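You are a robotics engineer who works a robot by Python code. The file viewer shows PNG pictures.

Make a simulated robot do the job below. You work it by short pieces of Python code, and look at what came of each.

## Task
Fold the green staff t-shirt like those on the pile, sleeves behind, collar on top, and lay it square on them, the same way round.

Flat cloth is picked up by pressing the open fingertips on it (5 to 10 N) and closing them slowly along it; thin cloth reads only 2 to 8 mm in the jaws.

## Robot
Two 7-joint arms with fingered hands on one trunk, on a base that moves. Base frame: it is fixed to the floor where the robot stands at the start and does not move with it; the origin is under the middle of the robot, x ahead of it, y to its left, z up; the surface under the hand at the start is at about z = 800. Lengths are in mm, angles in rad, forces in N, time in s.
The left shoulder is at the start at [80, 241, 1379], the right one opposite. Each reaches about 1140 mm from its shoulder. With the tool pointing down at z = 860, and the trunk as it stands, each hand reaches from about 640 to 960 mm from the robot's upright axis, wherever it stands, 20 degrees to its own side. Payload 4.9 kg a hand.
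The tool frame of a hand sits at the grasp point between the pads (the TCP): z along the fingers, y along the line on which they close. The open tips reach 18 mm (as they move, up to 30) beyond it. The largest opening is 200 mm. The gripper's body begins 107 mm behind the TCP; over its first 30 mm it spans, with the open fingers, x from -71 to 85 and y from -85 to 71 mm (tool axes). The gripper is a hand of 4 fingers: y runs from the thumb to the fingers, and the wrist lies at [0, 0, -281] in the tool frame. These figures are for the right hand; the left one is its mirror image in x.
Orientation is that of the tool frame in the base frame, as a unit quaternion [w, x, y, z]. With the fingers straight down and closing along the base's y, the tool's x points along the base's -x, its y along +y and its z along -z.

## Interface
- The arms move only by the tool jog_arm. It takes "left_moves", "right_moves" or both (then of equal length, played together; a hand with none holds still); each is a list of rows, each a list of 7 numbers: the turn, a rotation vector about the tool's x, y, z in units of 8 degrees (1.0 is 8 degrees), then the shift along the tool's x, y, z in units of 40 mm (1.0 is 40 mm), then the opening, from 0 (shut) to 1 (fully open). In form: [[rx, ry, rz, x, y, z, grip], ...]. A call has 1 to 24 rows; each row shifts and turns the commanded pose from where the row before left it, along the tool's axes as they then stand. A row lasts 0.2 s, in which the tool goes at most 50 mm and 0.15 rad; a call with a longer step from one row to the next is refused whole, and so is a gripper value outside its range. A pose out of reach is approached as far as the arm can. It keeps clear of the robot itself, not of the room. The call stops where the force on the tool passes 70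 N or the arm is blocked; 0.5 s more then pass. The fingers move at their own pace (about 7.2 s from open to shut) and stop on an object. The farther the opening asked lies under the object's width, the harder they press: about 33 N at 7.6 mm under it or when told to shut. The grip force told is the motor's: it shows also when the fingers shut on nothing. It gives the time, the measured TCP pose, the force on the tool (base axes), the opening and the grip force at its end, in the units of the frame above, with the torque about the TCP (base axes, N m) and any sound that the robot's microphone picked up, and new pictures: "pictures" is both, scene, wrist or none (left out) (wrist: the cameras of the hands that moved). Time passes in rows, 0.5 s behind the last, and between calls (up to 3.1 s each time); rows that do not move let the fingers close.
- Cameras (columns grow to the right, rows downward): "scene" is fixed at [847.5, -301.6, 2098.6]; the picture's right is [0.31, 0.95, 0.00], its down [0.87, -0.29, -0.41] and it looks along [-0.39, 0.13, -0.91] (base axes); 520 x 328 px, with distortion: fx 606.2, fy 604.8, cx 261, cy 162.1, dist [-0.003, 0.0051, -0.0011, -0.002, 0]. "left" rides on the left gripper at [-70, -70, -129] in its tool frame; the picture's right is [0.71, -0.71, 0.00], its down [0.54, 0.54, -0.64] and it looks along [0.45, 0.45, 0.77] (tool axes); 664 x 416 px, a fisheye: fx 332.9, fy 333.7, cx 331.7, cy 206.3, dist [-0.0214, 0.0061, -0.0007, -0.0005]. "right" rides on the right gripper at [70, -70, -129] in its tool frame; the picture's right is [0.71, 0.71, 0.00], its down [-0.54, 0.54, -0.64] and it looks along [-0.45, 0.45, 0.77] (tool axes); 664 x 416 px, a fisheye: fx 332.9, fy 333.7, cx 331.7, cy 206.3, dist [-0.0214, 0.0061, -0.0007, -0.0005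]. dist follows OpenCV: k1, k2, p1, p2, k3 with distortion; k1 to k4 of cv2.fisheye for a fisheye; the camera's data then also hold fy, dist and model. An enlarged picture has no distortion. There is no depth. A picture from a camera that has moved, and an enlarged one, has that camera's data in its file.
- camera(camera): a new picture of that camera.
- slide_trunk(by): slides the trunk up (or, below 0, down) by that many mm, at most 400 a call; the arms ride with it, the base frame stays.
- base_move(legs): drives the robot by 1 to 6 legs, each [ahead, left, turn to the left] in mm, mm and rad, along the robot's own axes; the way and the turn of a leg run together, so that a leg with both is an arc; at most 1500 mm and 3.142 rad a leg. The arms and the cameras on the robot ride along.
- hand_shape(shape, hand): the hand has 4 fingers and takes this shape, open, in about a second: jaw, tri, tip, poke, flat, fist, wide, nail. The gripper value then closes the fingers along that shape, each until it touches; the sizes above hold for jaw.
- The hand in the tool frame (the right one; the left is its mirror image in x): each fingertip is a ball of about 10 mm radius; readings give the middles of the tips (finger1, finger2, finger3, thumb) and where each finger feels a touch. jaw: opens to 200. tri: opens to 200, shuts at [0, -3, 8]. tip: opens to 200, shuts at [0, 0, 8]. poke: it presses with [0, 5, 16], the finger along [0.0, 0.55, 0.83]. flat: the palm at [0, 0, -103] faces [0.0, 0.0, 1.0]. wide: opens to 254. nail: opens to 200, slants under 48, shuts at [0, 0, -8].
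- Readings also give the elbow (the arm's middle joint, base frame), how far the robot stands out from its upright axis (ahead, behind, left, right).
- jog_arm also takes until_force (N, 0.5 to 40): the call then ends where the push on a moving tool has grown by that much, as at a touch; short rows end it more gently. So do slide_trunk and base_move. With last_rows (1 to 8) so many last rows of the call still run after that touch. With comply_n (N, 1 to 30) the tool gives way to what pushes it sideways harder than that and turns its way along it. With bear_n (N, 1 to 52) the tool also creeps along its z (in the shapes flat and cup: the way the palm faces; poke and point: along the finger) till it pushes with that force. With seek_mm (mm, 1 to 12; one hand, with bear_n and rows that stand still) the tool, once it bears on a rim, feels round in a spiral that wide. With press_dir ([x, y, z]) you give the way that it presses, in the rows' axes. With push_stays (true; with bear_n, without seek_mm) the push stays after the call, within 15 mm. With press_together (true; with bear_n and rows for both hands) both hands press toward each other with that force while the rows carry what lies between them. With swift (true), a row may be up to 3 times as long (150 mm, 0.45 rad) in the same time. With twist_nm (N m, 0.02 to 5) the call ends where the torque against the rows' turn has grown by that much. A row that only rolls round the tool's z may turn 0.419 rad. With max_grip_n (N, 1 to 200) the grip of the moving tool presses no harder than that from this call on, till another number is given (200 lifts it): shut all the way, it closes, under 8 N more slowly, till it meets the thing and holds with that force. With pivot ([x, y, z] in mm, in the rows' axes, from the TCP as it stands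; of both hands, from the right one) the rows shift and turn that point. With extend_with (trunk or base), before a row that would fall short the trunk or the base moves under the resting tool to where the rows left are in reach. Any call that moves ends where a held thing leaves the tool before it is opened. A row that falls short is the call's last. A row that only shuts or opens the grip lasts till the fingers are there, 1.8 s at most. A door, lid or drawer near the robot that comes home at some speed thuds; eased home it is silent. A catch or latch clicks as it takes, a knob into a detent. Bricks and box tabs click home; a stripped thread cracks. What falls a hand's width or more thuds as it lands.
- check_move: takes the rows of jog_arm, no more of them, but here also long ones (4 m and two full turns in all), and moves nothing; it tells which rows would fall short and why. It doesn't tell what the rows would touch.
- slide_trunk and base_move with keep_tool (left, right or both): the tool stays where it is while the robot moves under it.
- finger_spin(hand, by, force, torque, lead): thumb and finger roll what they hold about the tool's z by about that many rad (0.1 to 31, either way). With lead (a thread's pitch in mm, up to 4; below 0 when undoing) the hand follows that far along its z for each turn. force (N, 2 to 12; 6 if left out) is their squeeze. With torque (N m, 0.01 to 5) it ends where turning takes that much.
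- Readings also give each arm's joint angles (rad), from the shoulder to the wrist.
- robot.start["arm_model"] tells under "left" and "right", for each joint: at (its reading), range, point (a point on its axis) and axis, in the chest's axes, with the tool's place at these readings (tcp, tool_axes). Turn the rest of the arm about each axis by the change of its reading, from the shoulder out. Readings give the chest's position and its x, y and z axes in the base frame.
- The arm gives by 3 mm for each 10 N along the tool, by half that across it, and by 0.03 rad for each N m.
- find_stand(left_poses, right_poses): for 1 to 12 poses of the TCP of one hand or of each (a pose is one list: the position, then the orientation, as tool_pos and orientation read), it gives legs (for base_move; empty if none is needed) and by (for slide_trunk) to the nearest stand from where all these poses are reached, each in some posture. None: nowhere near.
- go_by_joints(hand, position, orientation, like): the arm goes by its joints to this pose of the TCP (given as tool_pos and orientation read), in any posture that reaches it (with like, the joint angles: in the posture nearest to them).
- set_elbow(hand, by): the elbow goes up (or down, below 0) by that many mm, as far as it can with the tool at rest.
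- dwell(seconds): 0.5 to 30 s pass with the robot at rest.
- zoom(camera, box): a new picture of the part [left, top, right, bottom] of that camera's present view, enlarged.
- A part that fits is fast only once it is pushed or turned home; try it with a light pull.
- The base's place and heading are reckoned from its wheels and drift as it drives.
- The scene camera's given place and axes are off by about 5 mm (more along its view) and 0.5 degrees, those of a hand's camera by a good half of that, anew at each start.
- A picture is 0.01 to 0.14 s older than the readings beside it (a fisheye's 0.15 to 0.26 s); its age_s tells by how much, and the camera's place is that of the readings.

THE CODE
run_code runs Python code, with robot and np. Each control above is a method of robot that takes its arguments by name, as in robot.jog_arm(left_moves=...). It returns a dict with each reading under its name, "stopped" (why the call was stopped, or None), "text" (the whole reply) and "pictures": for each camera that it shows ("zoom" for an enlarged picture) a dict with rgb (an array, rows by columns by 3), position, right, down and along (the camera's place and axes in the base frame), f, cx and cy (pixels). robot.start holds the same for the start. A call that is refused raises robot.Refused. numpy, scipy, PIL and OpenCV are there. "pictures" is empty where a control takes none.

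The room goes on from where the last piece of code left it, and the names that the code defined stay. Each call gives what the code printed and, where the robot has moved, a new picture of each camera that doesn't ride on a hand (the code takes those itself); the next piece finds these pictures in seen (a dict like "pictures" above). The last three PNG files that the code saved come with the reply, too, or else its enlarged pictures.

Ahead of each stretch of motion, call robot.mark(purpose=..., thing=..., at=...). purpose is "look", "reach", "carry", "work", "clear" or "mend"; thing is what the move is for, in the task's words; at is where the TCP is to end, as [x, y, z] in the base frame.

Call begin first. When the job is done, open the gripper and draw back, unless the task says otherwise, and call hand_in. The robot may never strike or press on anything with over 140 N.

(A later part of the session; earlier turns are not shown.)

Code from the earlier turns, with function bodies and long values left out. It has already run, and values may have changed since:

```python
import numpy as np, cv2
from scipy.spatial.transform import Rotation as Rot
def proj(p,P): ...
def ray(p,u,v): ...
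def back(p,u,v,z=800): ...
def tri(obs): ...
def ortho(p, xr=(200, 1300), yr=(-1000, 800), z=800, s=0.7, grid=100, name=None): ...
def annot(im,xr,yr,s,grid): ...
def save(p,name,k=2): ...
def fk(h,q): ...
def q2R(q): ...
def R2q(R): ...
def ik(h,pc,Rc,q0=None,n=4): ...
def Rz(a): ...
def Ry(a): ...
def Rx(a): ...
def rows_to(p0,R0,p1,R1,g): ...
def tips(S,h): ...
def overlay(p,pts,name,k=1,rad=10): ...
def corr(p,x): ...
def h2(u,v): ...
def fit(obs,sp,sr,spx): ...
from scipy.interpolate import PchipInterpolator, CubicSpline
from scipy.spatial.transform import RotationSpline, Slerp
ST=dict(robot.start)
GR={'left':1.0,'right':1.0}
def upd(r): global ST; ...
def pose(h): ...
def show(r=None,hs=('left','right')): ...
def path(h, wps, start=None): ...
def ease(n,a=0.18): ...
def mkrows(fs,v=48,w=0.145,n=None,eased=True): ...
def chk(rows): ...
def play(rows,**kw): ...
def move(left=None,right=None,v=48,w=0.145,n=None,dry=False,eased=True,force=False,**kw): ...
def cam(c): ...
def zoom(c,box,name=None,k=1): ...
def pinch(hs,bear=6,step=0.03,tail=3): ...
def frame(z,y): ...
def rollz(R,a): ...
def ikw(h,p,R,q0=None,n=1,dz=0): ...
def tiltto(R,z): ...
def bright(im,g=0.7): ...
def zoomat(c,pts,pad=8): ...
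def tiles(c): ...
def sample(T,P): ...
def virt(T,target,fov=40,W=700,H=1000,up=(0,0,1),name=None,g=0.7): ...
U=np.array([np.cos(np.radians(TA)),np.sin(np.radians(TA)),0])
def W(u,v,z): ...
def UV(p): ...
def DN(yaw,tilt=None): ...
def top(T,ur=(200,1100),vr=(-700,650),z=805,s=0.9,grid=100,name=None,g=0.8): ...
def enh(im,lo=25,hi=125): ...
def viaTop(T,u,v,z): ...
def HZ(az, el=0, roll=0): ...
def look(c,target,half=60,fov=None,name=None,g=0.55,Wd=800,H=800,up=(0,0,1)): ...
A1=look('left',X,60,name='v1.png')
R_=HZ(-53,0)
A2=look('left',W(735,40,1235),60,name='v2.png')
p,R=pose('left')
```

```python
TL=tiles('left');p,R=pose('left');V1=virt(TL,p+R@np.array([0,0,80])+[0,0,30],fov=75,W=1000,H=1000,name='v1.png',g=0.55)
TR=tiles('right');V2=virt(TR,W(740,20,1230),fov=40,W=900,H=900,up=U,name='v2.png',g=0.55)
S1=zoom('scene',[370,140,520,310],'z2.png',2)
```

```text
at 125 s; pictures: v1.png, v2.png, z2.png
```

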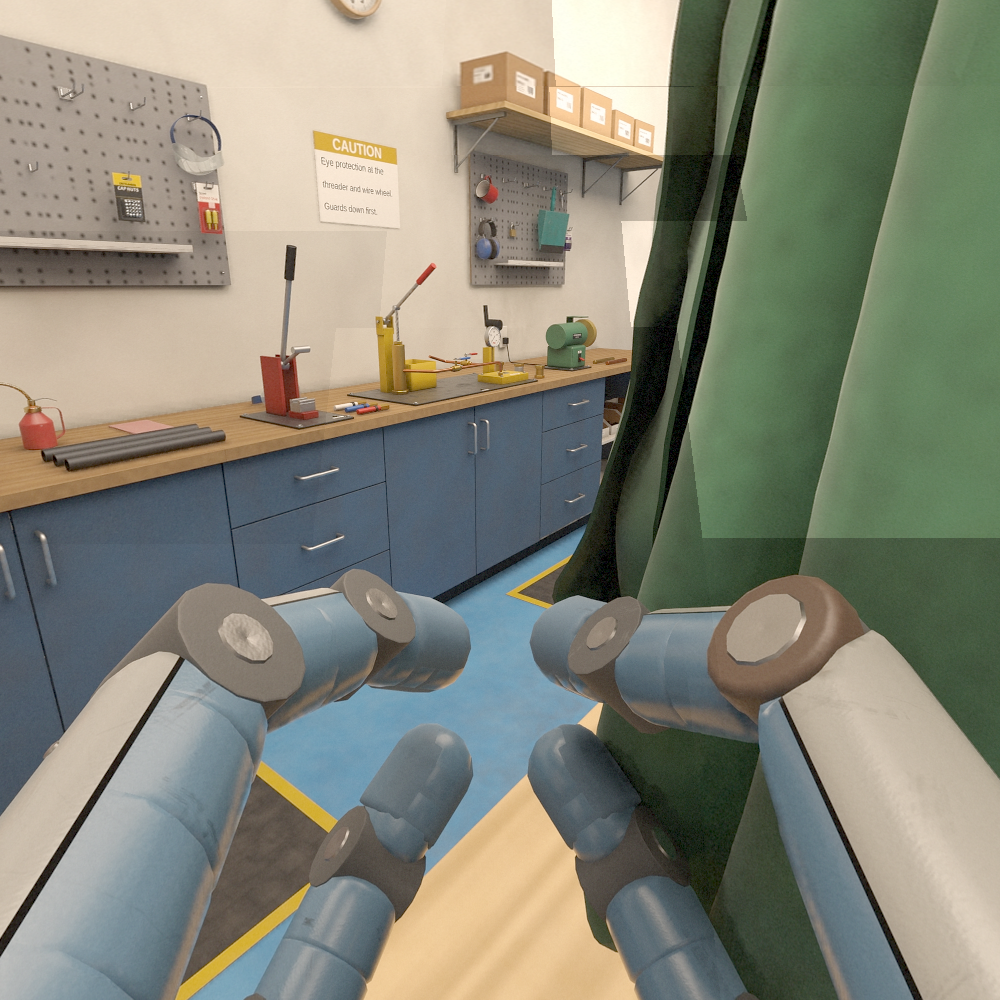

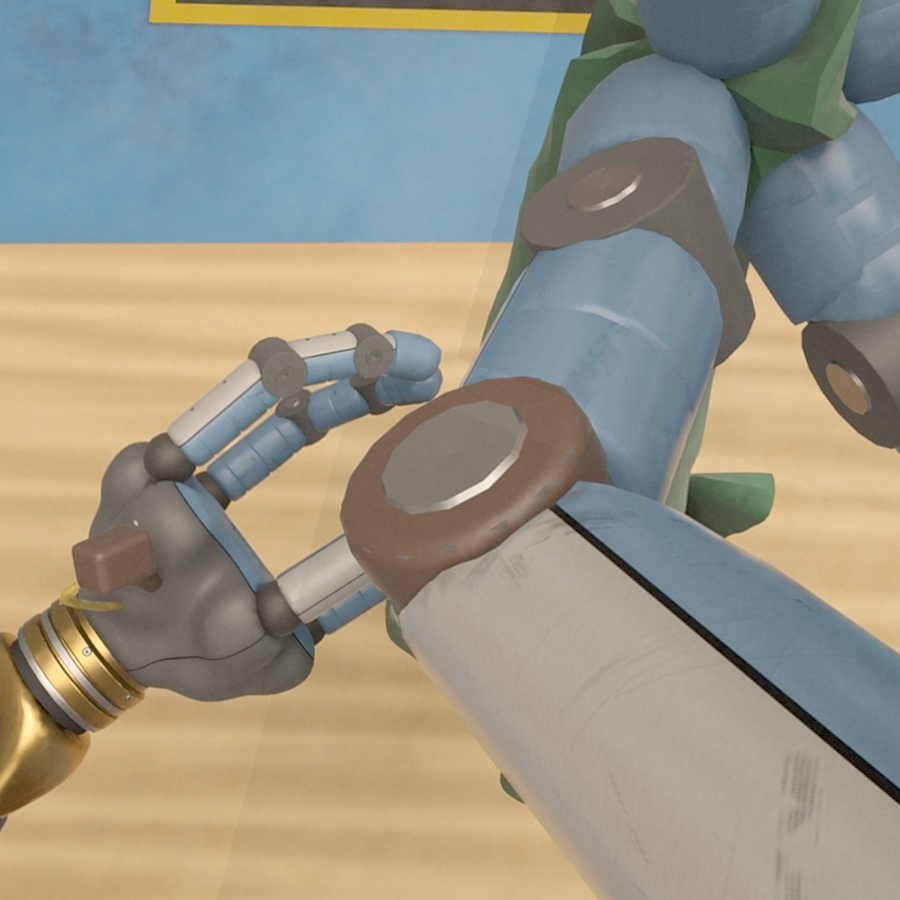

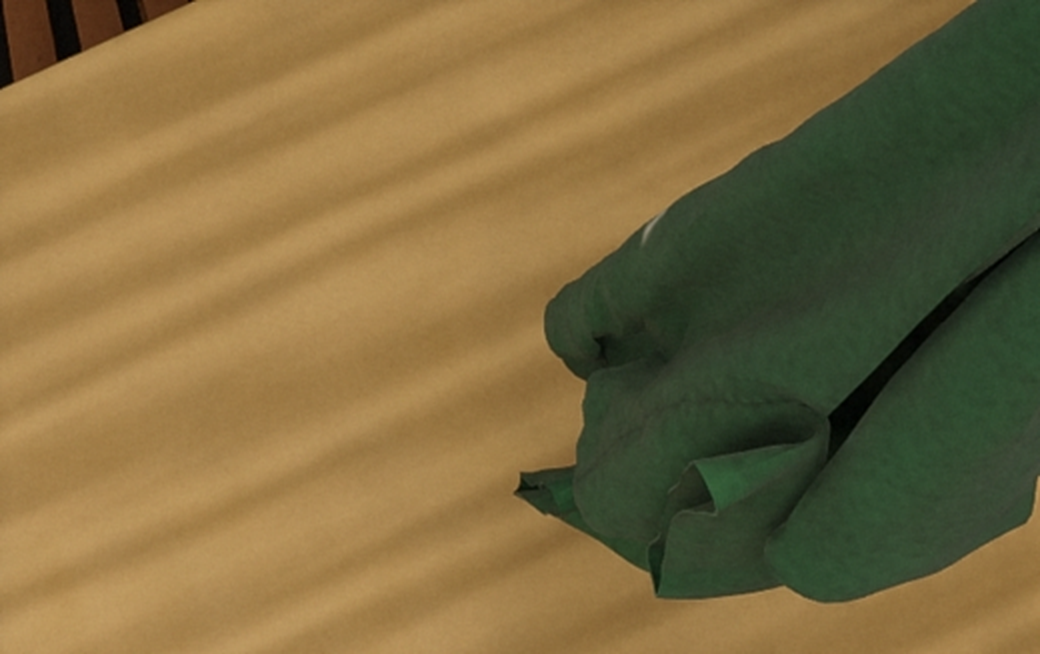

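```python
robot.mark(purpose='mend',thing='green staff t-shirt (second hem corner)',at=[float(x) for x in W(745,30,1230).round()])
R_=HZ(-88,0)
move(left=[(W(728,115,1230),R_,0.17)],v=14,w=0.08);show(hs=['left'])
upd(robot.dwell(seconds=2))
A3=look('left',W(730,35,1245),75,name='v1.png')
TR=tiles('right');V2=virt(TR,W(740,20,1230),fov=30,W=900,H=900,up=U,name='v2.png',g=0.55)
A4=look('left',W(730,35,1245),75,name='v3.png')
```

```text
t 127.5 stopped None base [2.5, 0.2, -0.005] chest z 1378.9
left [ 703.5  218.9 1229.8] z [ 0.18 -0.98  0.01] y [ 0.69  0.12 -0.71] F [-0.7, 0.3, -2.5] open 34.0 gf 0.1 q [ 1.09  0.78 -1.01  1.67  2.16 -1.29  1.26]
at 130 s; pictures: scene, v1.png, v2.png, v3.png
```

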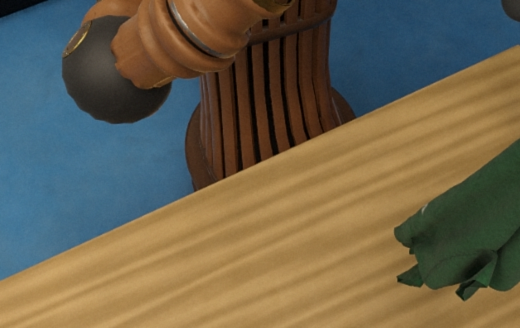

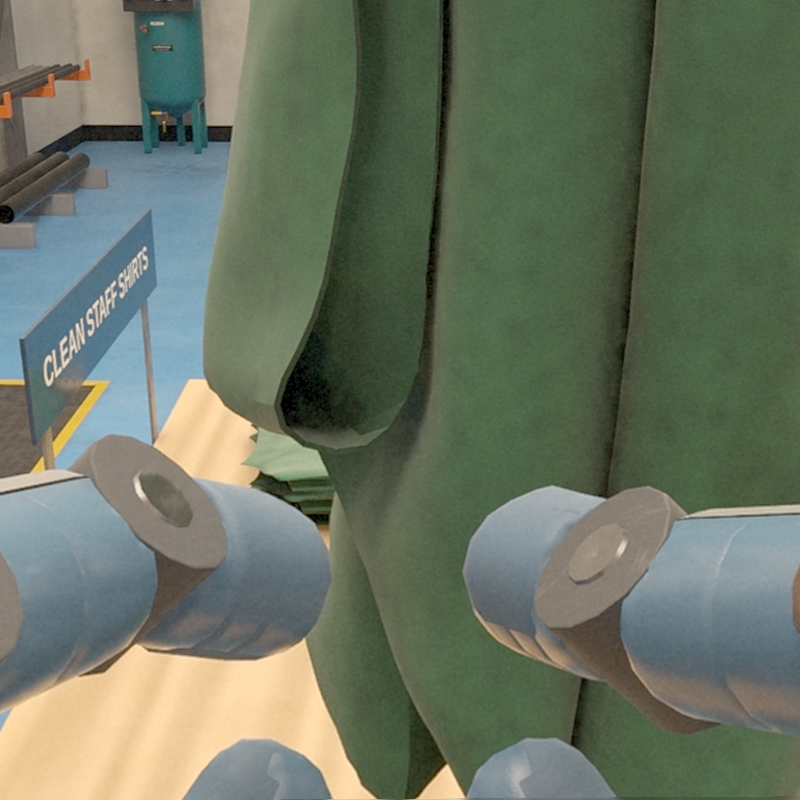

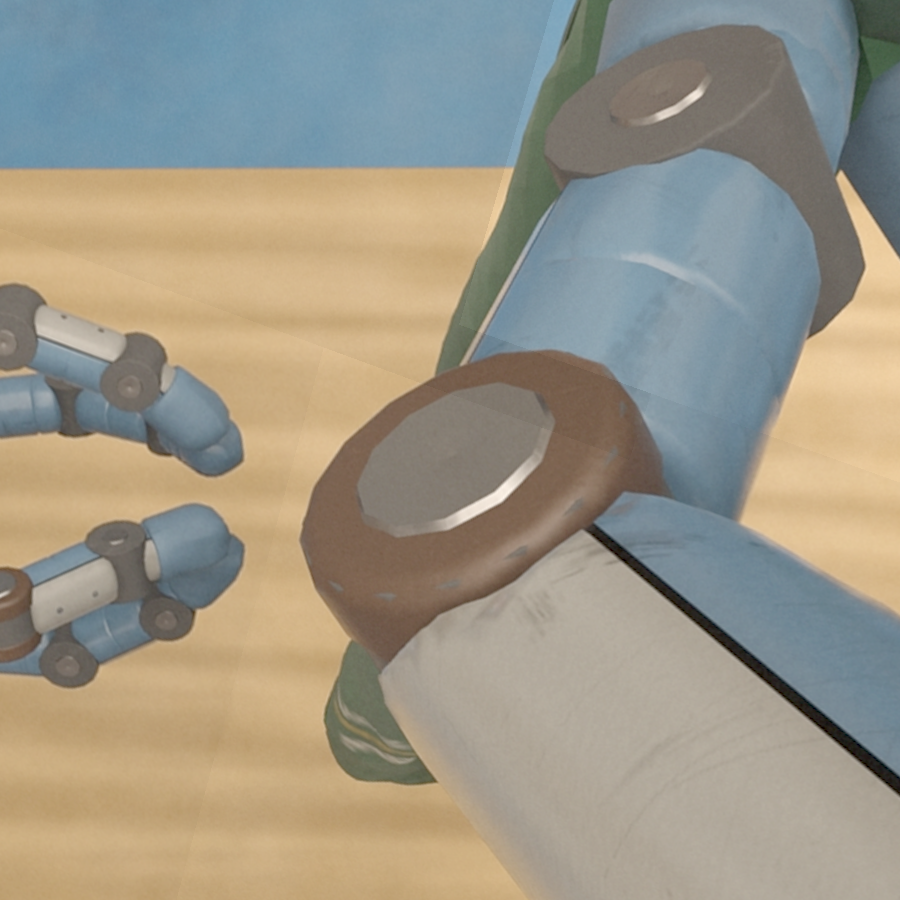

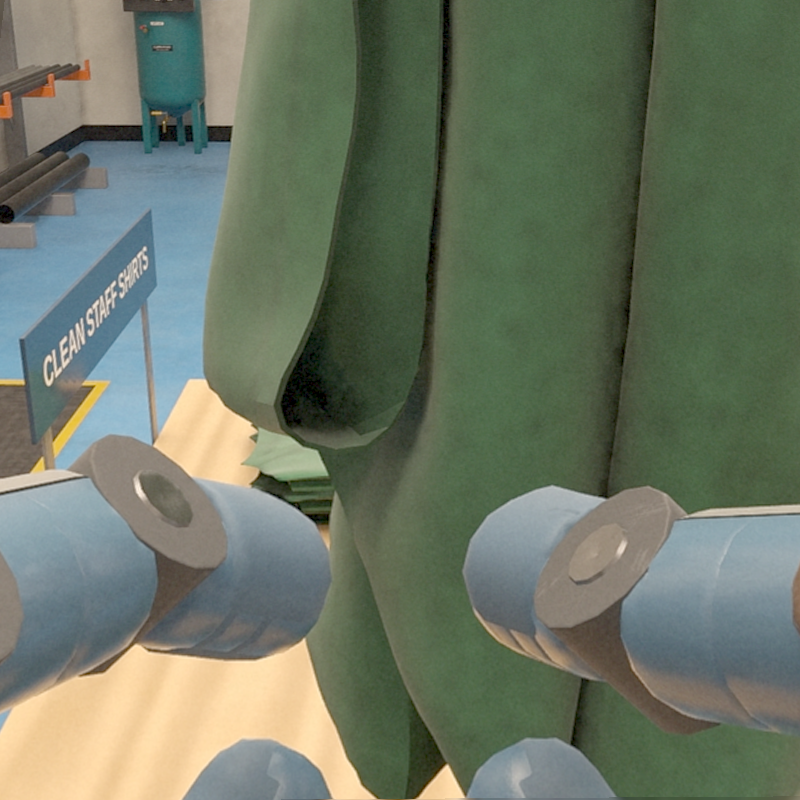

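```python
pr=pose('right')[0]
def onsphere(p,u,v,c,r):
    d=ray(p,u,v);o=p['position'];b=d@(o-c);disc=b*b-((o-c)@(o-c)-r*r);return [UV(o+d*t) for t in (-b-np.sqrt(max(disc,0)),-b+np.sqrt(max(disc,0)))]
for nm,old,px in [('left',(747.3,41.7,1245.7),(280,404)),('bottomL',(737.8,34,1232.5),(330,447)),('bottomR',(729.9,36,1234.5),(368,444)),('right',(720.5,36.4,1243.9),(408,405))]:
    print(nm,old,onsphere(A4,*px,pr,np.linalg.norm(W(*old)-pr)))
overlay(A4,[W(747.3,41.7,1245.7),W(737.8,34,1232.5),W(729.9,36,1234.5),W(720.5,36.4,1243.9)],'z1.png',1,rad=1)
```

```text
left (747.3, 41.7, 1245.7) [array([ 725.6,  228.8, 1321.5]), array([ 751.8,   40.8, 1246.2])]
bottomL (737.8, 34, 1232.5) [array([ 721.4,  264.8, 1336.7]), array([ 743.9,   29.3, 1232.7])]
bottomR (729.9, 36, 1234.5) [array([ 722.5,  256.7, 1333.1]), array([ 736.3,   32.1, 1234.7])]
right (720.5, 36.4, 1243.9) [array([ 723.8,  222.4, 1318.9]), array([ 728.5,   36.5, 1244.6])]
at 130 s; pictures: z1.png
```

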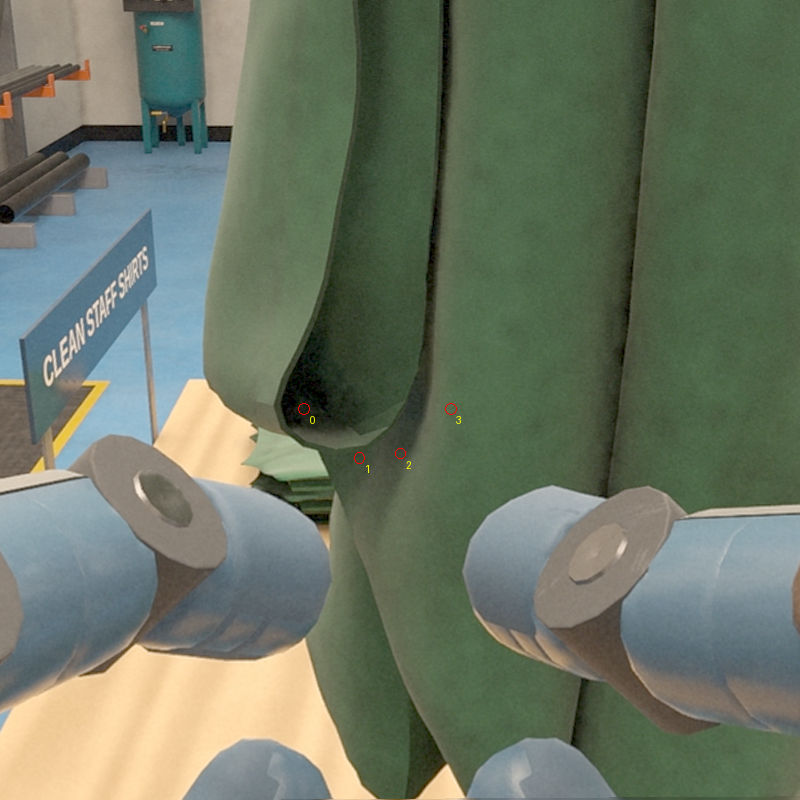

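```python
R_=HZ(-92,0)
move(left=[(W(743,78,1233),R_,0.17),(W(755,47,1233),R_,0.17),(W(763,28,1233),R_,0.17)],v=9);show(hs=['left'])
p,R=pose('left');A5=look('left',p+R@np.array([0,0,15])+[0,0,15],65,name='v1.png')
```

```text
t 132.6 stopped None base [2.5, 0.2, -0.005] chest z 1378.3
left [ 751.7  137.6 1233.5] z [ 0.11 -0.99 -0.01] y [ 0.7   0.08 -0.71] F [-1.1, 0.6, -3.5] open 34.0 gf 0.0 q [ 0.89  0.87 -1.01  1.55  2.18 -1.21  1.21]
at 133 s; pictures: scene, v1.png
```

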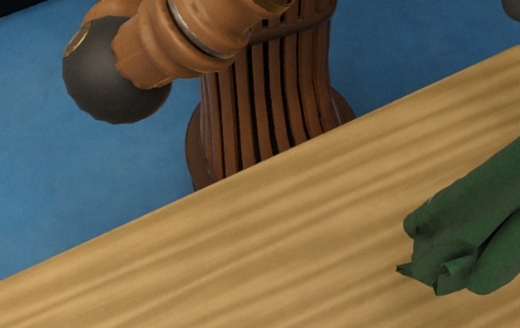

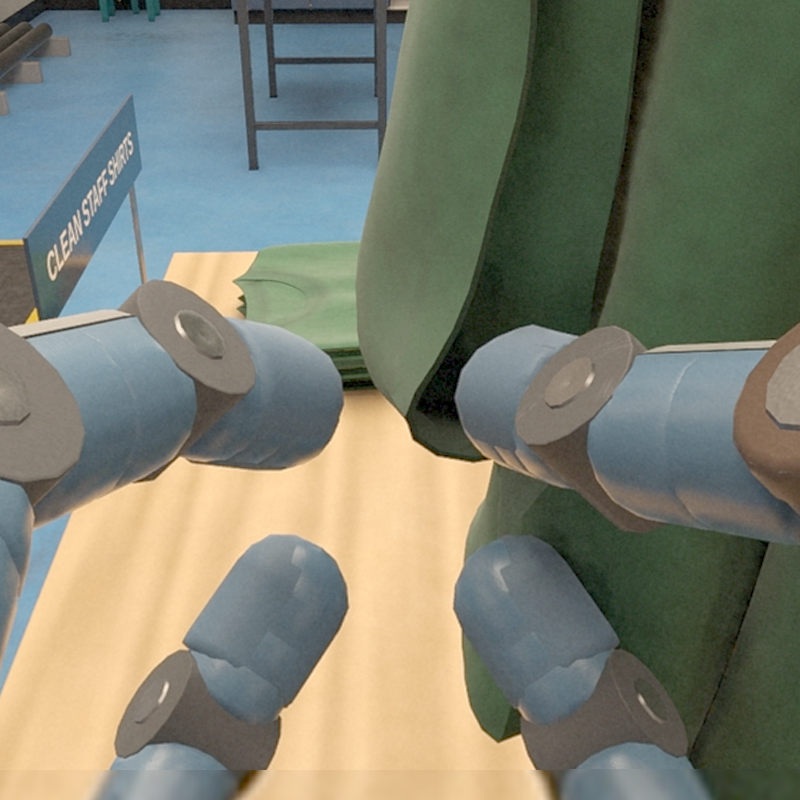

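```python
A5=look('left',p+R@np.array([0,0,15])+[0,0,15],65,name='v1.png')
print(ST['left_fingertips'],[UV(t) for t in tips(ST,'left')])
print(onsphere(A5,408,418,pr,np.linalg.norm(W(747.3,41.7,1245.7)-pr)), onsphere(A5,470,461,pr,np.linalg.norm(W(737.8,34,1232.5)-pr)))
TR=tiles('right');V2=virt(TR,W(740,20,1230),fov=30,W=900,H=900,up=U,name='v2.png',g=0.55)
```

```text
[[-26.9, -0.1, 8.0], [0.0, 27.1, 7.8], [27.2, 0.3, 8.8], [0.3, -26.5, 8.5]] [array([ 782.4,   18.9, 1252.6]), array([ 782.6,   19.3, 1214.3]), array([ 744.4,   19.6, 1214. ]), array([ 744.5,   19.7, 1252. ])]
[array([ 774.5,  325.3, 1436.3]), array([ 761.9,   12. , 1244.6])] [array([ 789.4,  349.1, 1462.5]), array([ 750.6,    5.5, 1231.4])]
at 134 s; pictures: v1.png, v2.png
```

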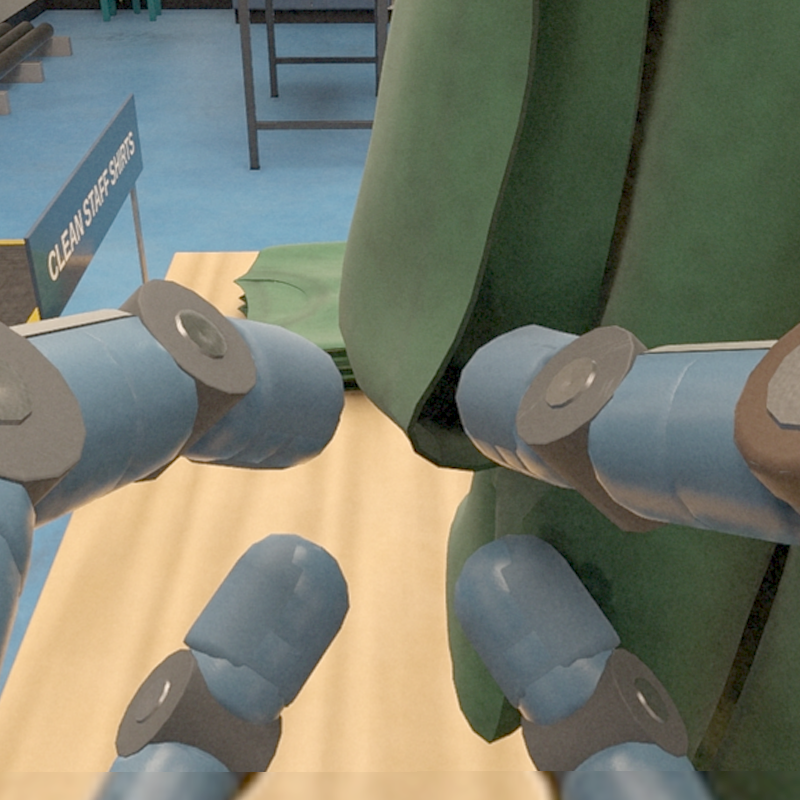

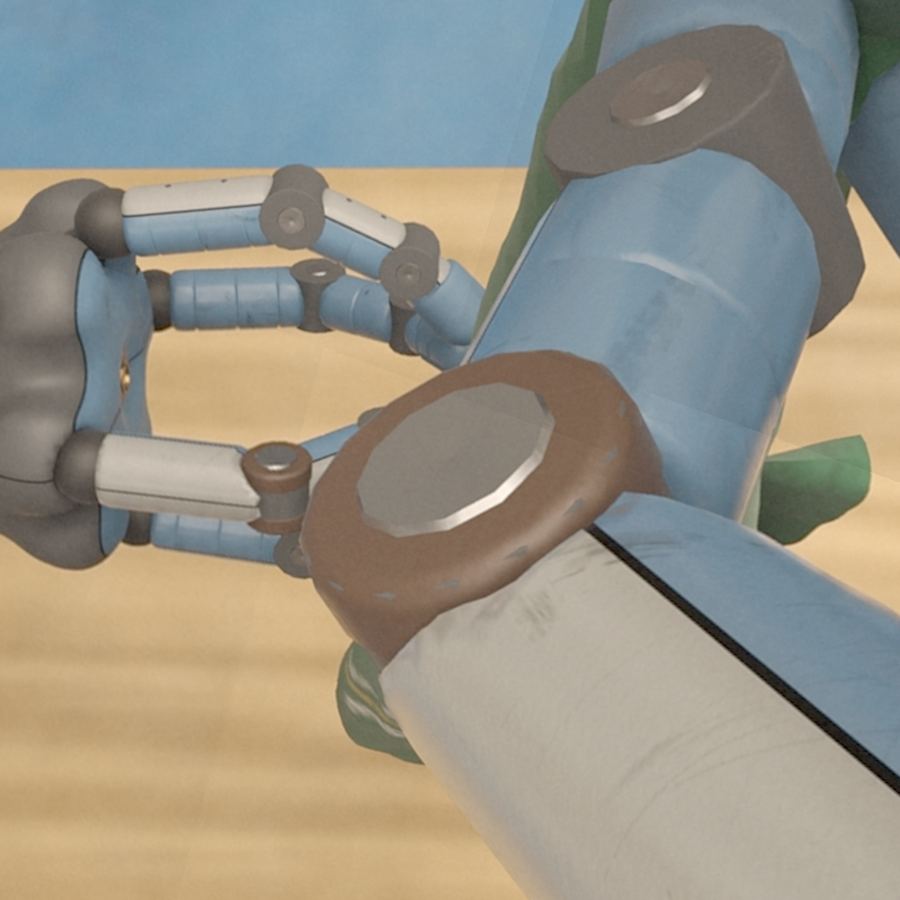

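```python
def about(R,tipT,P): return np.array(P)-R@np.array(tipT,float)
wps=[]
for az,g,P in [(-101,0.19,(745,20,1252)),(-111,0.21,(746,20,1252)),(-121,0.23,(747,20,1252))]:
    R_=HZ(az,0);wps.append((about(R_,(0,-(g*100+10),8),W(*P)),R_,g))
print(ikw('left',wps[-1][0],wps[-1][1]))
move(left=wps,v=10,w=0.06);show(hs=['left'])
upd(robot.dwell(seconds=1))
p,R=pose('left');A6=look('left',p+R@np.array([0,0,15])+[0,0,15],65,name='v1.png')
print([UV(t) for t in tips(ST,'left')])
```

```text
(np.float64(0.0), array([ 0.55,  1.17, -1.07,  0.87,  2.53, -1.78,  0.87]), 0.23)
t 137.4 stopped None base [2.5, 0.2, -0.005] chest z 1379.5
left [ 760.7  125.2 1228.2] z [-0.39 -0.92  0.  ] y [ 0.65 -0.28 -0.71] F [-1.3, 3.4, -1.3] open 45.9 gf 0.1 q [ 0.54  1.11 -0.96  0.91  2.44 -1.79  0.92]
[array([ 787.1,   -4. , 1250.1]), array([ 786.5,   -4.5, 1205. ]), array([ 746.5,   19.2, 1203.9]), array([ 747.2,   19.6, 1250.3])]
at 138 s; pictures: scene, v1.png
```

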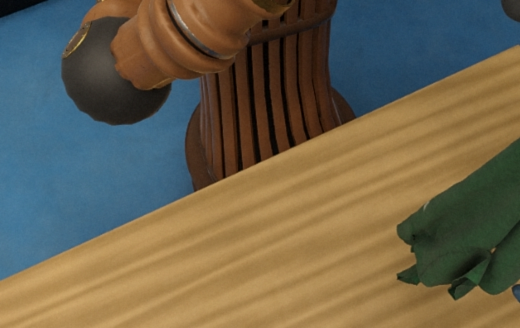

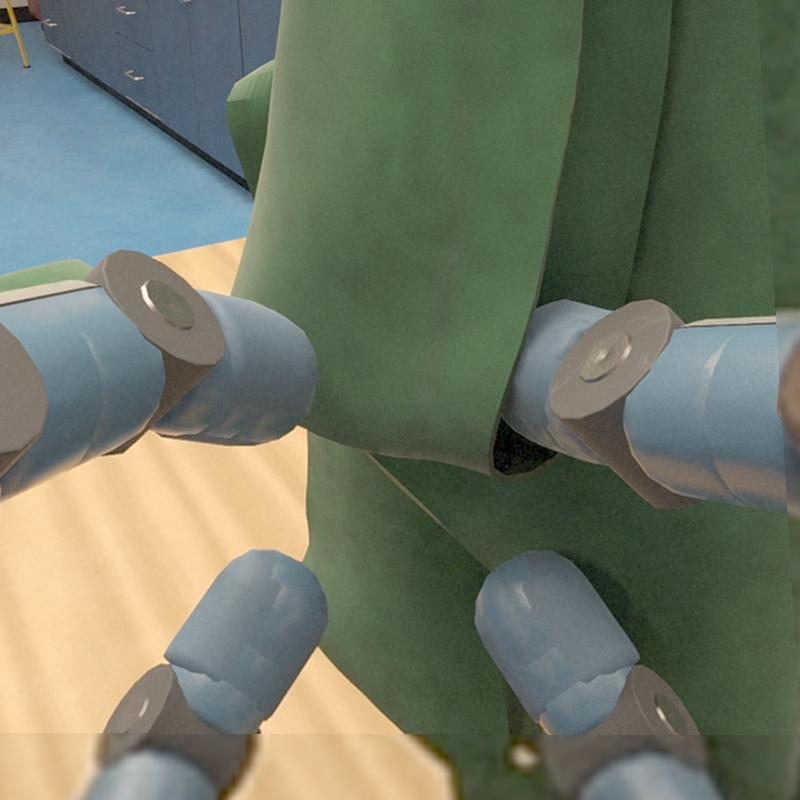

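```python
p,R=pose('left');p1=p+R@np.array([0,0,8])+[0,0,11];g0=GR['left']
f=lambda s:(p+(p1-p)*min(1,s*1.6),R,max(0,g0*(1-s*1.25)))
move(left=f,n=11,eased=False);play({'left':[[0,0,0,0,0,0,0.]]*2});show(hs=['left']);print(ST['left_fingertips'])
p,R=pose('left');A6=look('left',p+R@np.array([0,0,15])+[0,0,15],65,name='v1.png')
```

```text
STOPPED stopped in row 3 (left hand): the held thing left the tool; the commanded pose is now the measured one
t 142.3 stopped None base [2.5, 0.2, -0.005] chest z 1379.3
left [ 758.4  122.5 1232.6] z [-0.39 -0.92  0.  ] y [ 0.65 -0.27 -0.71] F [-0.6, 1.2, -1.6] open 24.4 gf 33.6 q [ 0.55  1.11 -0.96  0.94  2.44 -1.78  0.94]
[[-12.4, -0.2, 2.9], [-0.2, -4.9, 2.1], [12.3, -1.0, 2.2], [0.6, -19.0, 4.1]]
at 143 s; pictures: scene, v1.png
```

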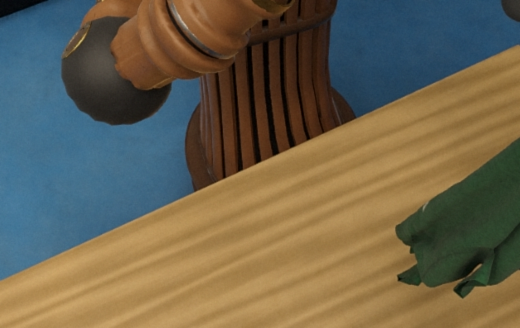

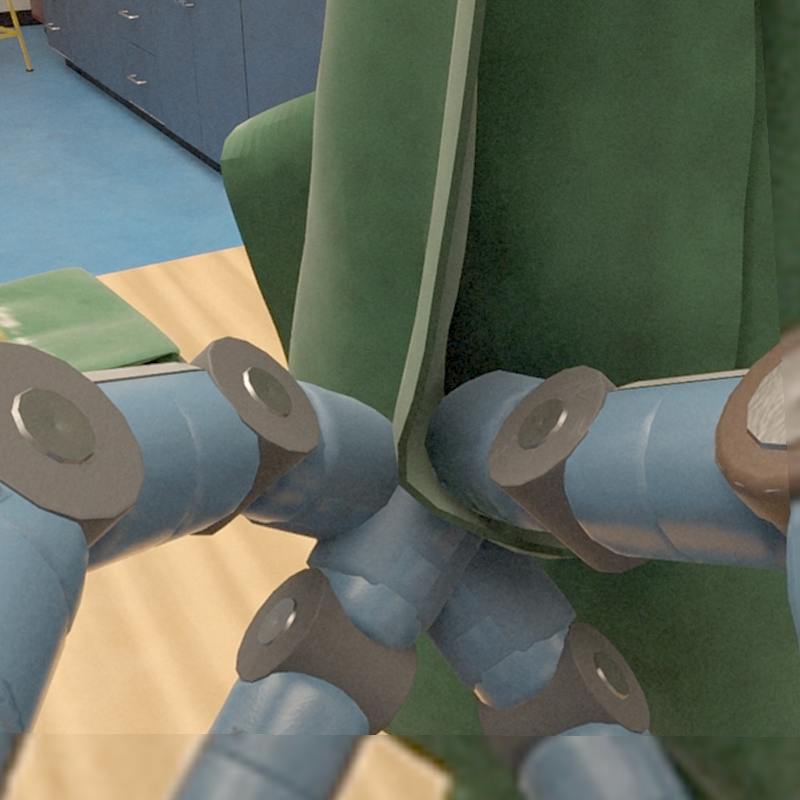

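```python
def pairpath(keys):
    # keys: list of (centre, direction from left to right hand, distance, Rleft, Rright); starts at the present poses
    pl,Rl=pose('left');pr,Rr=pose('right');d=pr-pl
    K=[((pl+pr)/2,d/np.linalg.norm(d),np.linalg.norm(d),Rl,Rr)]+[(np.array(c,float),np.array(e,float)/np.linalg.norm(e),L,a,b) for c,e,L,a,b in keys]
    seg=[]
    for a,b in zip(K[:-1],K[1:]):
        seg.append(max([np.linalg.norm(b[0]+s*b[1]*b[2]/2-a[0]-s*a[1]*a[2]/2)/45 for s in(-1,1)]+[Rot.from_matrix(a[i].T@b[i]).magnitude()/0.135 for i in(3,4)]))
    t=np.r_[0,np.cumsum(seg)]/sum(seg)
    fc=PchipInterpolator(t,np.array([k[0] for k in K]));fe=PchipInterpolator(t,np.array([k[1] for k in K]));fL=PchipInterpolator(t,np.array([k[2] for k in K]))
    sl=Slerp(t,Rot.from_matrix(np.array([k[3] for k in K])));sr=Slerp(t,Rot.from_matrix(np.array([k[4] for k in K])))
    def mk(sg,S):
        def f(s):
            s=min(max(s,0),1);e=fe(s);e=e/np.linalg.norm(e);return fc(s)+sg*e*fL(s)/2,S(s).as_matrix(),0.
        return f
    return dict(left=mk(-1,sl),right=mk(1,sr))
def AZ(a,el=0): return W(np.cos(np.radians(a))*np.cos(np.radians(el)),np.sin(np.radians(a))*np.cos(np.radians(el)),np.sin(np.radians(el)))
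def DT(yaw,az,t): return tiltto(DN(yaw),AZ(az,-90+t))
K1=[(W(700,-30,1480),AZ(-135,45),405,DT(-100,-100,60),DT(-145,25,42)),
    (W(680,-80,1545),AZ(-135,0),405,DT(-147,-35,42),DT(-145,10,42))]
K2=[(W(650,-330,1540),AZ(-160,0),412,DT(-170,-35,55),DT(-145,-10,45)),
    (W(645,-450,1500),AZ(-180,0),415,DT(-190,-42,62),DT(-145,-20,45))]
K3=[(W(645,-200,1200),AZ(-180,0),415,DT(-190,-30,35),DT(-145,0,10)),
    (W(645,50,950),AZ(-180,0),415,DT(-190,-10,10),DT(-145,0,0)),
    (W(645,260,835),AZ(-180,0),415,DT(-190,0,5),DT(-145,0,0))]
ql,qr=ST['left_joint angles'],ST['right_joint angles']
for c,e,L,a_,b_ in K1+K2+K3:
    A=ikw('left',c-e*L/2,a_,ql);B=ikw('right',c+e*L/2,b_,qr);ql,qr=A[1],B[1];print(UV(c),A,B)
move(**pairpath(K1),dry=True);move(**pairpath(K1+K2),dry=True);move(**pairpath(K1+K2+K3),dry=True)
```

```text
[ 700.  -30. 1480.] (np.float64(0.0), array([ 0.69,  1.26, -0.8 ,  1.28,  1.96, -1.67,  0.62]), 0.34) (np.float64(0.0), array([ 0.58,  1.87, -0.67,  1.82,  1.6 , -1.81,  2.15]), 0.19)
[ 680.  -80. 1545.] (np.float64(0.0), array([ 0.57,  1.61, -0.67,  1.56,  1.24, -1.8 , -0.04]), 0.21) (np.float64(0.0), array([ 0.79,  1.76, -0.63,  2.15,  1.6 , -1.9 ,  2.17]), 0.11)
[ 650. -330. 1540.] (np.float64(0.0), array([ 0.14,  1.69, -0.94,  1.35,  0.93, -1.45, -0.18]), 0.48) (np.float64(0.0), array([ 1.19,  1.69, -0.49,  2.28,  1.65, -1.97,  1.86]), 0.04)
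[ 645. -450. 1500.] (np.float64(0.0), array([-0.16,  1.68, -1.07,  1.  ,  0.84, -1.1 , -0.46]), 0.48) (np.float64(0.0), array([ 1.32,  1.65, -0.55,  2.37,  1.6 , -1.97,  1.77]), 0.04)
[ 645. -200. 1200.] (np.float64(0.0), array([ 0.29,  1.42, -1.28,  1.47,  0.97, -1.39, -0.48]), 0.61) (np.float64(0.0), array([ 0.8 ,  1.44, -1.21,  2.48,  1.6 , -1.88,  2.44]), 0.09)
[645.  50. 950.] (np.float64(0.0), array([ 0.56,  1.23, -1.46,  1.34,  1.09, -1.46, -0.83]), 0.54) (np.float64(0.0), array([ 0.24,  1.14, -1.64,  2.06,  1.16, -1.71,  2.62]), 0.3)
[645. 260. 835.] (np.float64(0.0), array([ 0.8 ,  1.13, -1.55,  1.18,  1.11, -1.35, -1.18]), 0.65) (np.float64(0.0), array([-0.29,  1.07, -1.6 ,  1.47,  1.08, -1.5 ,  2.6 ]), 0.4)
rows 19 ok
rows 40 ok
rows 72 ok
at 143 s; pictures: scene
```

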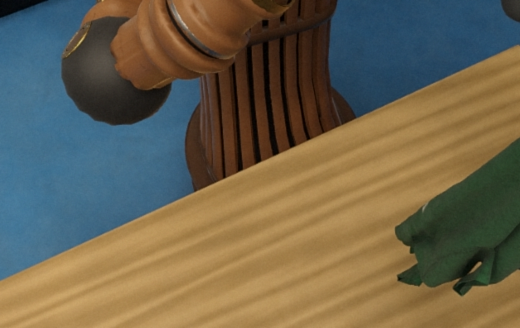

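```python
robot.mark(purpose='work',thing='green staff t-shirt (spread it by the hem corners)',at=[float(x) for x in (K1[-1][0]-K1[-1][1]*202).round()])
move(**pairpath(K1),v=36,w=0.11);show()
TL=tiles('left');V1=virt(TL,W(680,-80,1200),fov=80,W=900,H=900,up=AZ(-135),name='v1.png',g=0.6)
TR=tiles('right');V2=virt(TR,W(680,-80,1200),fov=80,W=900,H=900,up=AZ(45),name='v2.png',g=0.6)
```

```text
t 149.7 stopped None base [2.5, 0.2, -0.005] chest z 1379.3
left [ 804.5  180.4 1545.1] z [ 0.6  -0.3  -0.74] y [ 0.45 -0.65  0.62] F [-1.2, -0.2, -2.9] open 21.5 gf 33.1 q [ 0.76  1.8  -0.92  1.57  1.52 -1.54  0.02]
right [ 563.2 -143.2 1545.7] z [ 0.63  0.21 -0.75] y [ 0.58 -0.76  0.28] F [-0.8, -0.8, 1.3] open 28.9 gf 32.6 q [ 0.89  1.85 -0.68  2.15  1.67 -1.77  2.18]
at 152 s; pictures: scene, v1.png, v2.png
```

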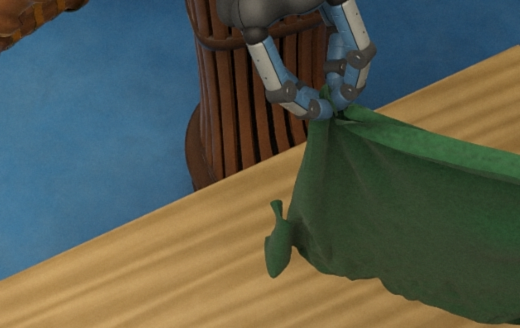

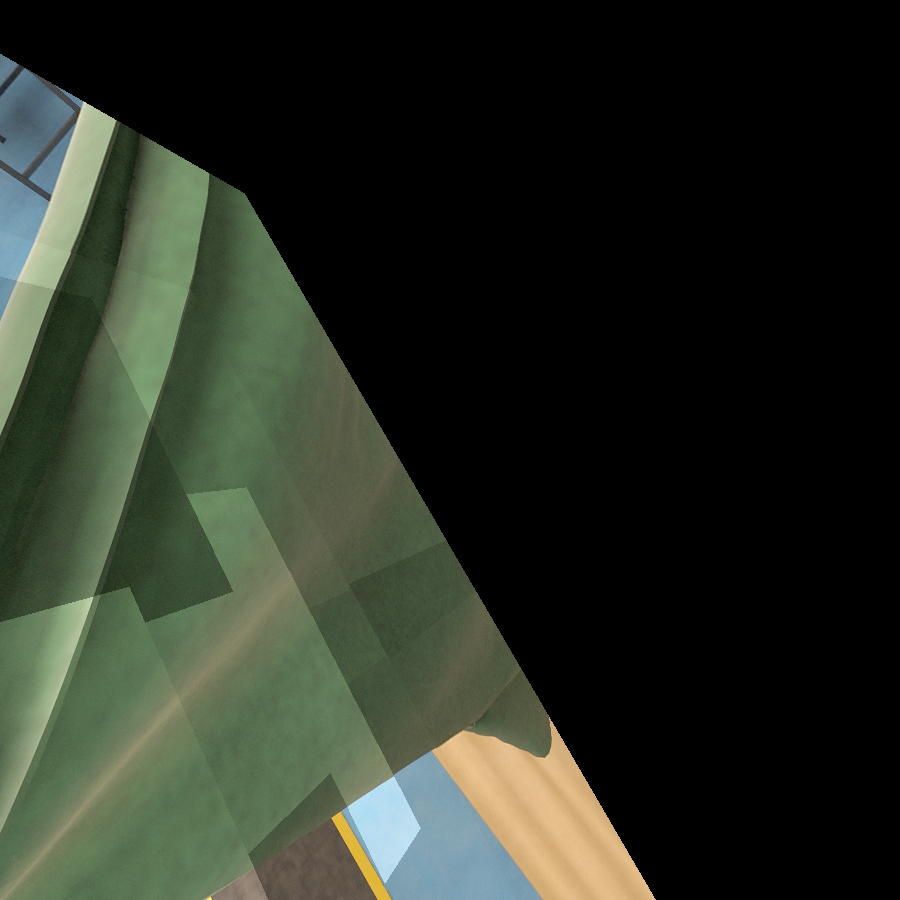

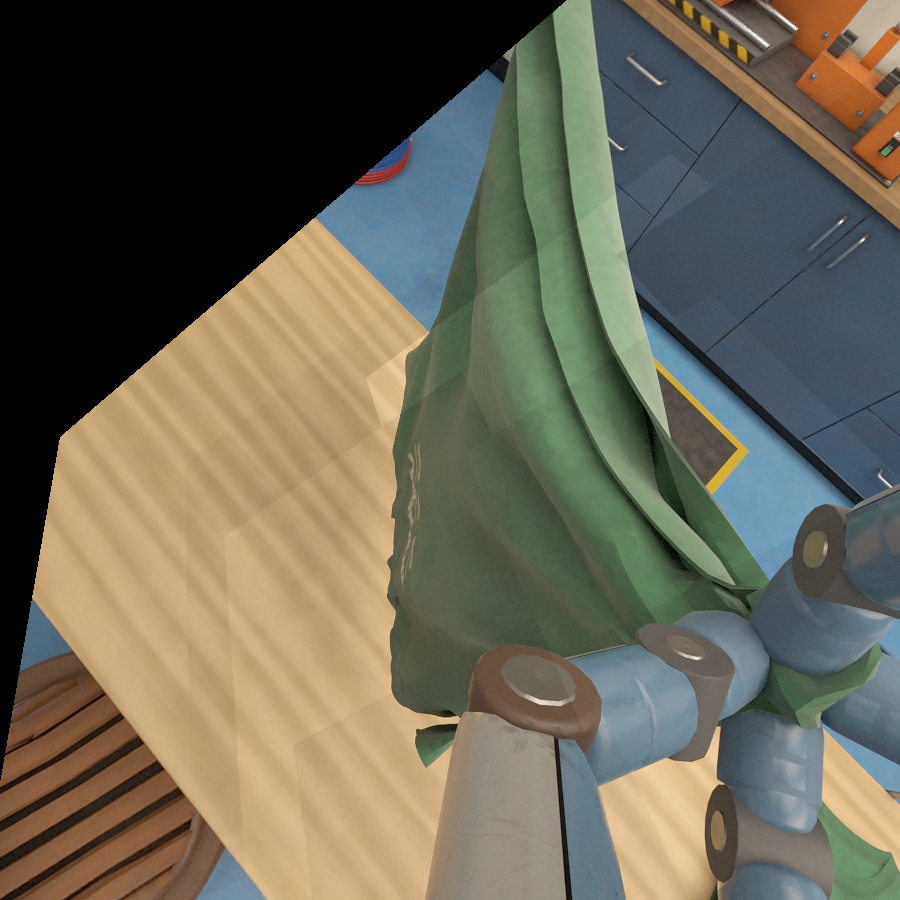

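```python
S1=zoom('scene',[240,90,520,328],None);save(bright(S1['rgb'],0.6),'z1.png',2)
V2=virt(TR,W(650,-110,950),fov=50,W=900,H=900,up=AZ(45),name='v2.png',g=0.6)
w=zoom('left',[0,0,664,416]);save(bright(w['rgb'],0.6),'z3.png',1.4)
```

```text
at 152 s; pictures: z1.png, v2.png, z3.png
```

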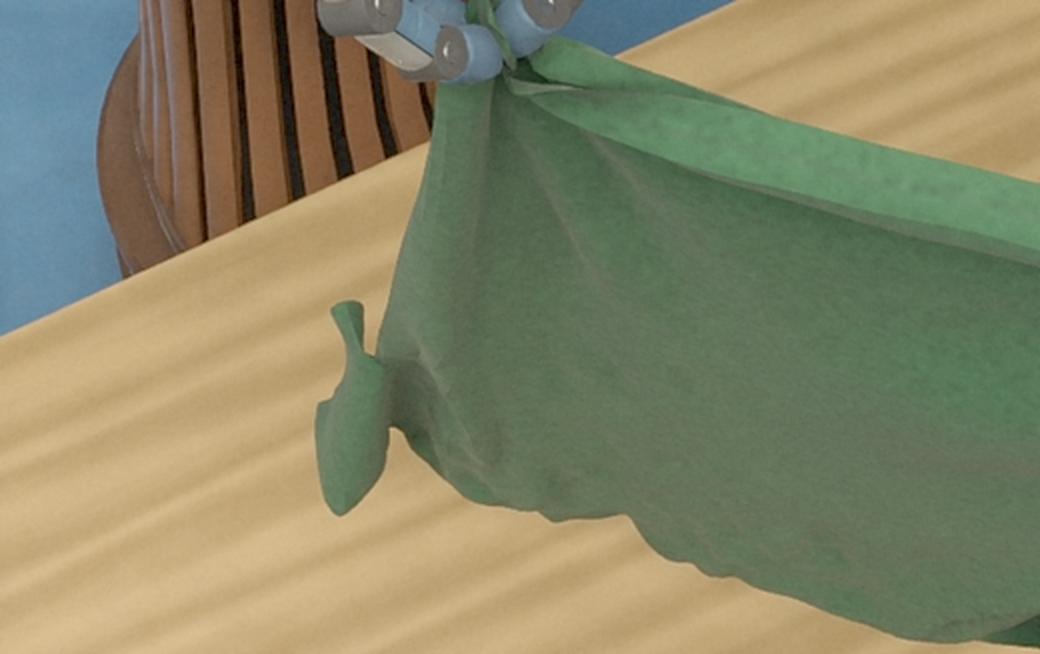

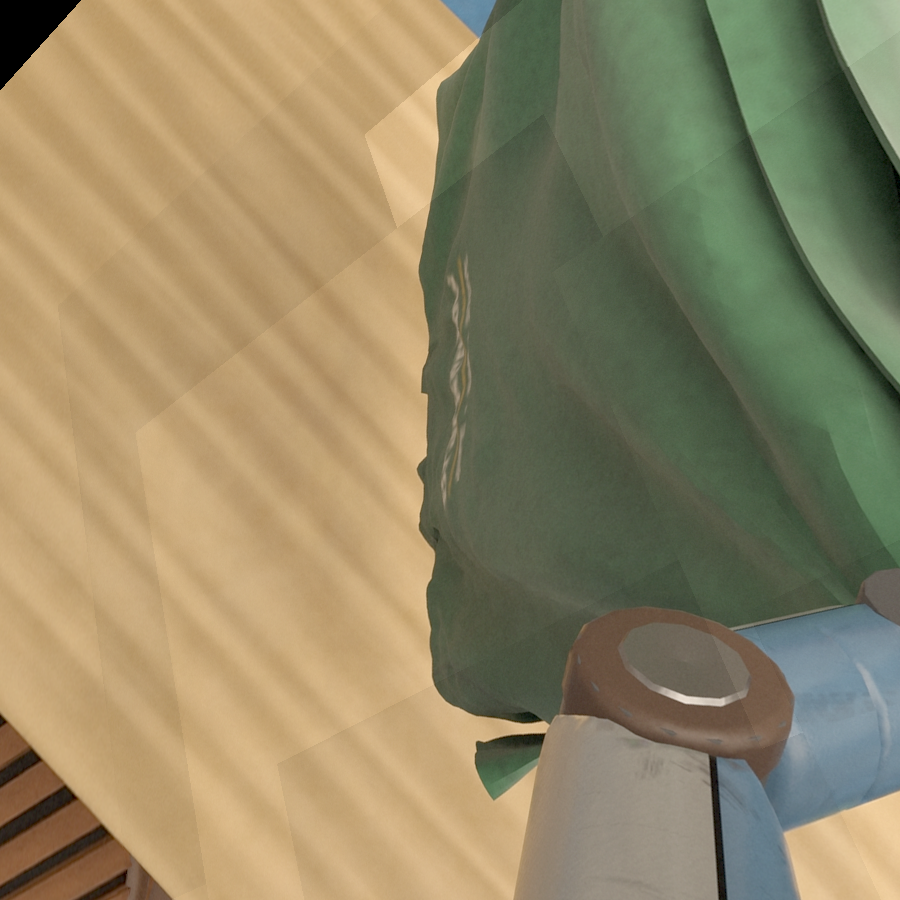

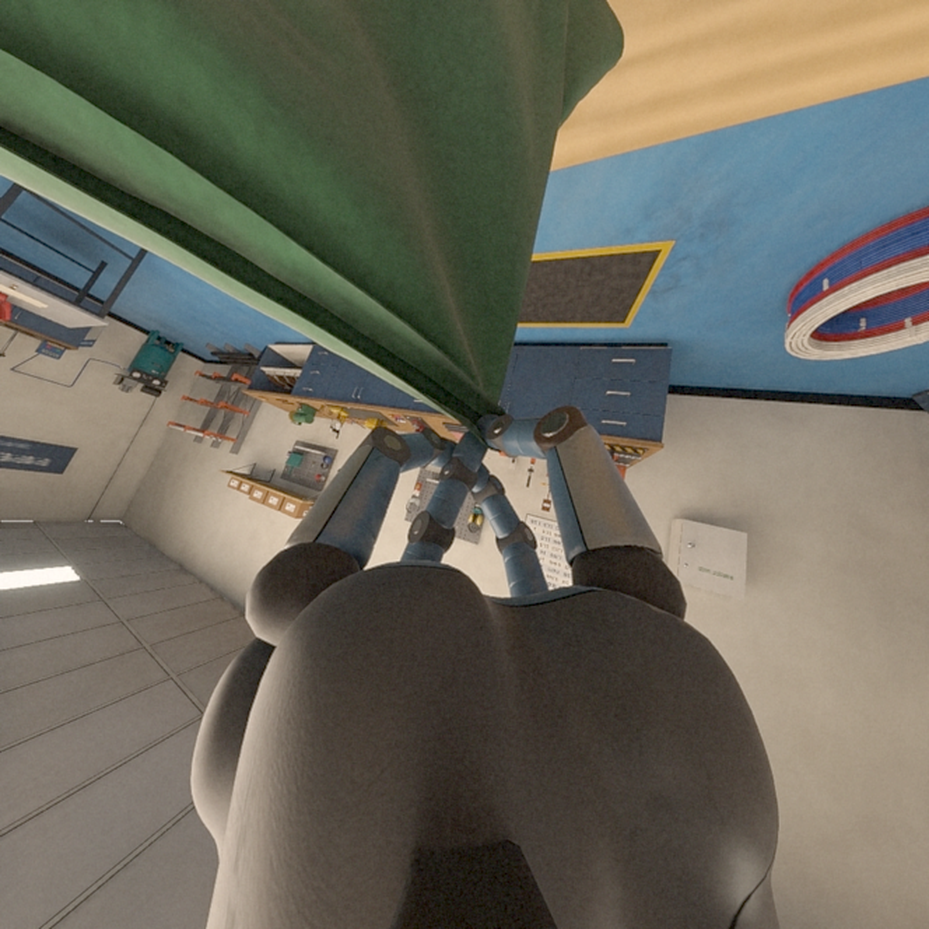

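```python
uc=632
K2=[(W(650,-330,1530),AZ(-160,0),418,DT(-170,-35,55),DT(-145,-10,45)),
    (W(uc+5,-470,1480),AZ(-180,0),424,DT(-190,-42,62),DT(-145,-20,45))]
K3=[(W(uc+3,-370,1340),AZ(-180,0),424,DT(-190,-38,50),DT(-145,-15,25)),
    (W(uc,-150,1080),AZ(-180,0),424,DT(-190,-30,28),DT(-145,0,5)),
    (W(uc,70,910),AZ(-180,0),424,DT(-190,-10,10),DT(-145,0,0)),
    (W(uc,300,838),AZ(-180,0),424,DT(-190,0,5),DT(-145,0,0))]
move(**pairpath(K2+K3),dry=True)
robot.mark(purpose='work',thing='green staff t-shirt (lay it flat, face down)',at=[float(x) for x in W(uc+212,300,838).round()])
move(**pairpath(K2),v=36,w=0.11);show()
save(bright(zoom('right',[0,0,664,416])['rgb'],0.6),'z1.png',1.3)
```

```text
rows 49 right hand would fall short: row 9, 10 (row 9: joint 4 at its end (1 is at the shoulder); short by 63.0 mm and 0.052 rad; another posture of the arm reaches the last pose; with extend_with the robot looks for a place from which the rows are in reach)
t 155.9 stopped None base [2.5, 0.2, -0.005] chest z 1379.0
left [ 908.1 -344.1 1479.1] z [ 0.73 -0.49 -0.47] y [-0.26 -0.84  0.47] F [-2.9, 0.5, -2.6] open 21.5 gf 33.0 q [-0.13  1.8  -1.36  1.    1.03 -0.97 -0.32]
right [ 489.3 -405.6 1478.6] z [ 0.69 -0.14 -0.71] y [ 0.45 -0.68  0.58] F [2.3, -2.7, 0.7] open 28.9 gf 33.3 q [ 1.57  1.73 -0.64  2.41  1.67 -1.7   1.72]
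at 156 s; pictures: scene, z1.png
```

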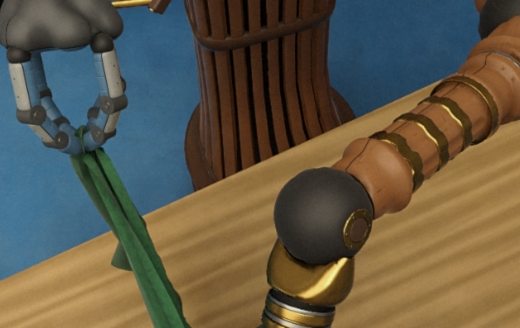

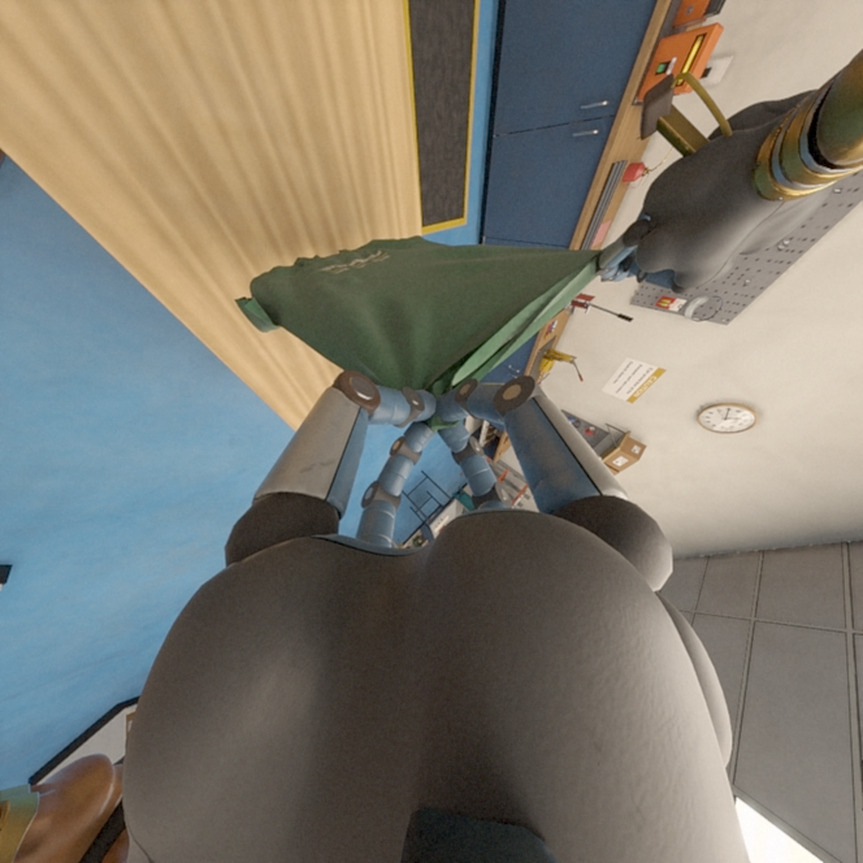

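```python
for r1,r2 in [((0,12),(0,0)),((30,15),(0,0)),((60,20),(60,10)),((-15,8),(0,0)),((90,20),(90,10))]:
    K3=[(W(uc+8,-370,1340),AZ(-180,0),422,DT(-190,-38,50),DT(-145,*r1)),
    (W(uc+3,-150,1080),AZ(-180,0),422,DT(-190,-30,28),DT(-145,*r2)),
    (W(uc,70,910),AZ(-180,0),422,DT(-190,-10,10),DT(-145,0,0)),
    (W(uc,300,838),AZ(-180,0),422,DT(-190,0,5),DT(-145,0,0))]
    print(r1,r2);
    if move(**pairpath(K3),v=40,dry=True): break
```

```text
(0, 12) (0, 0)
rows 32 ok
at 159 s; pictures: scene
```

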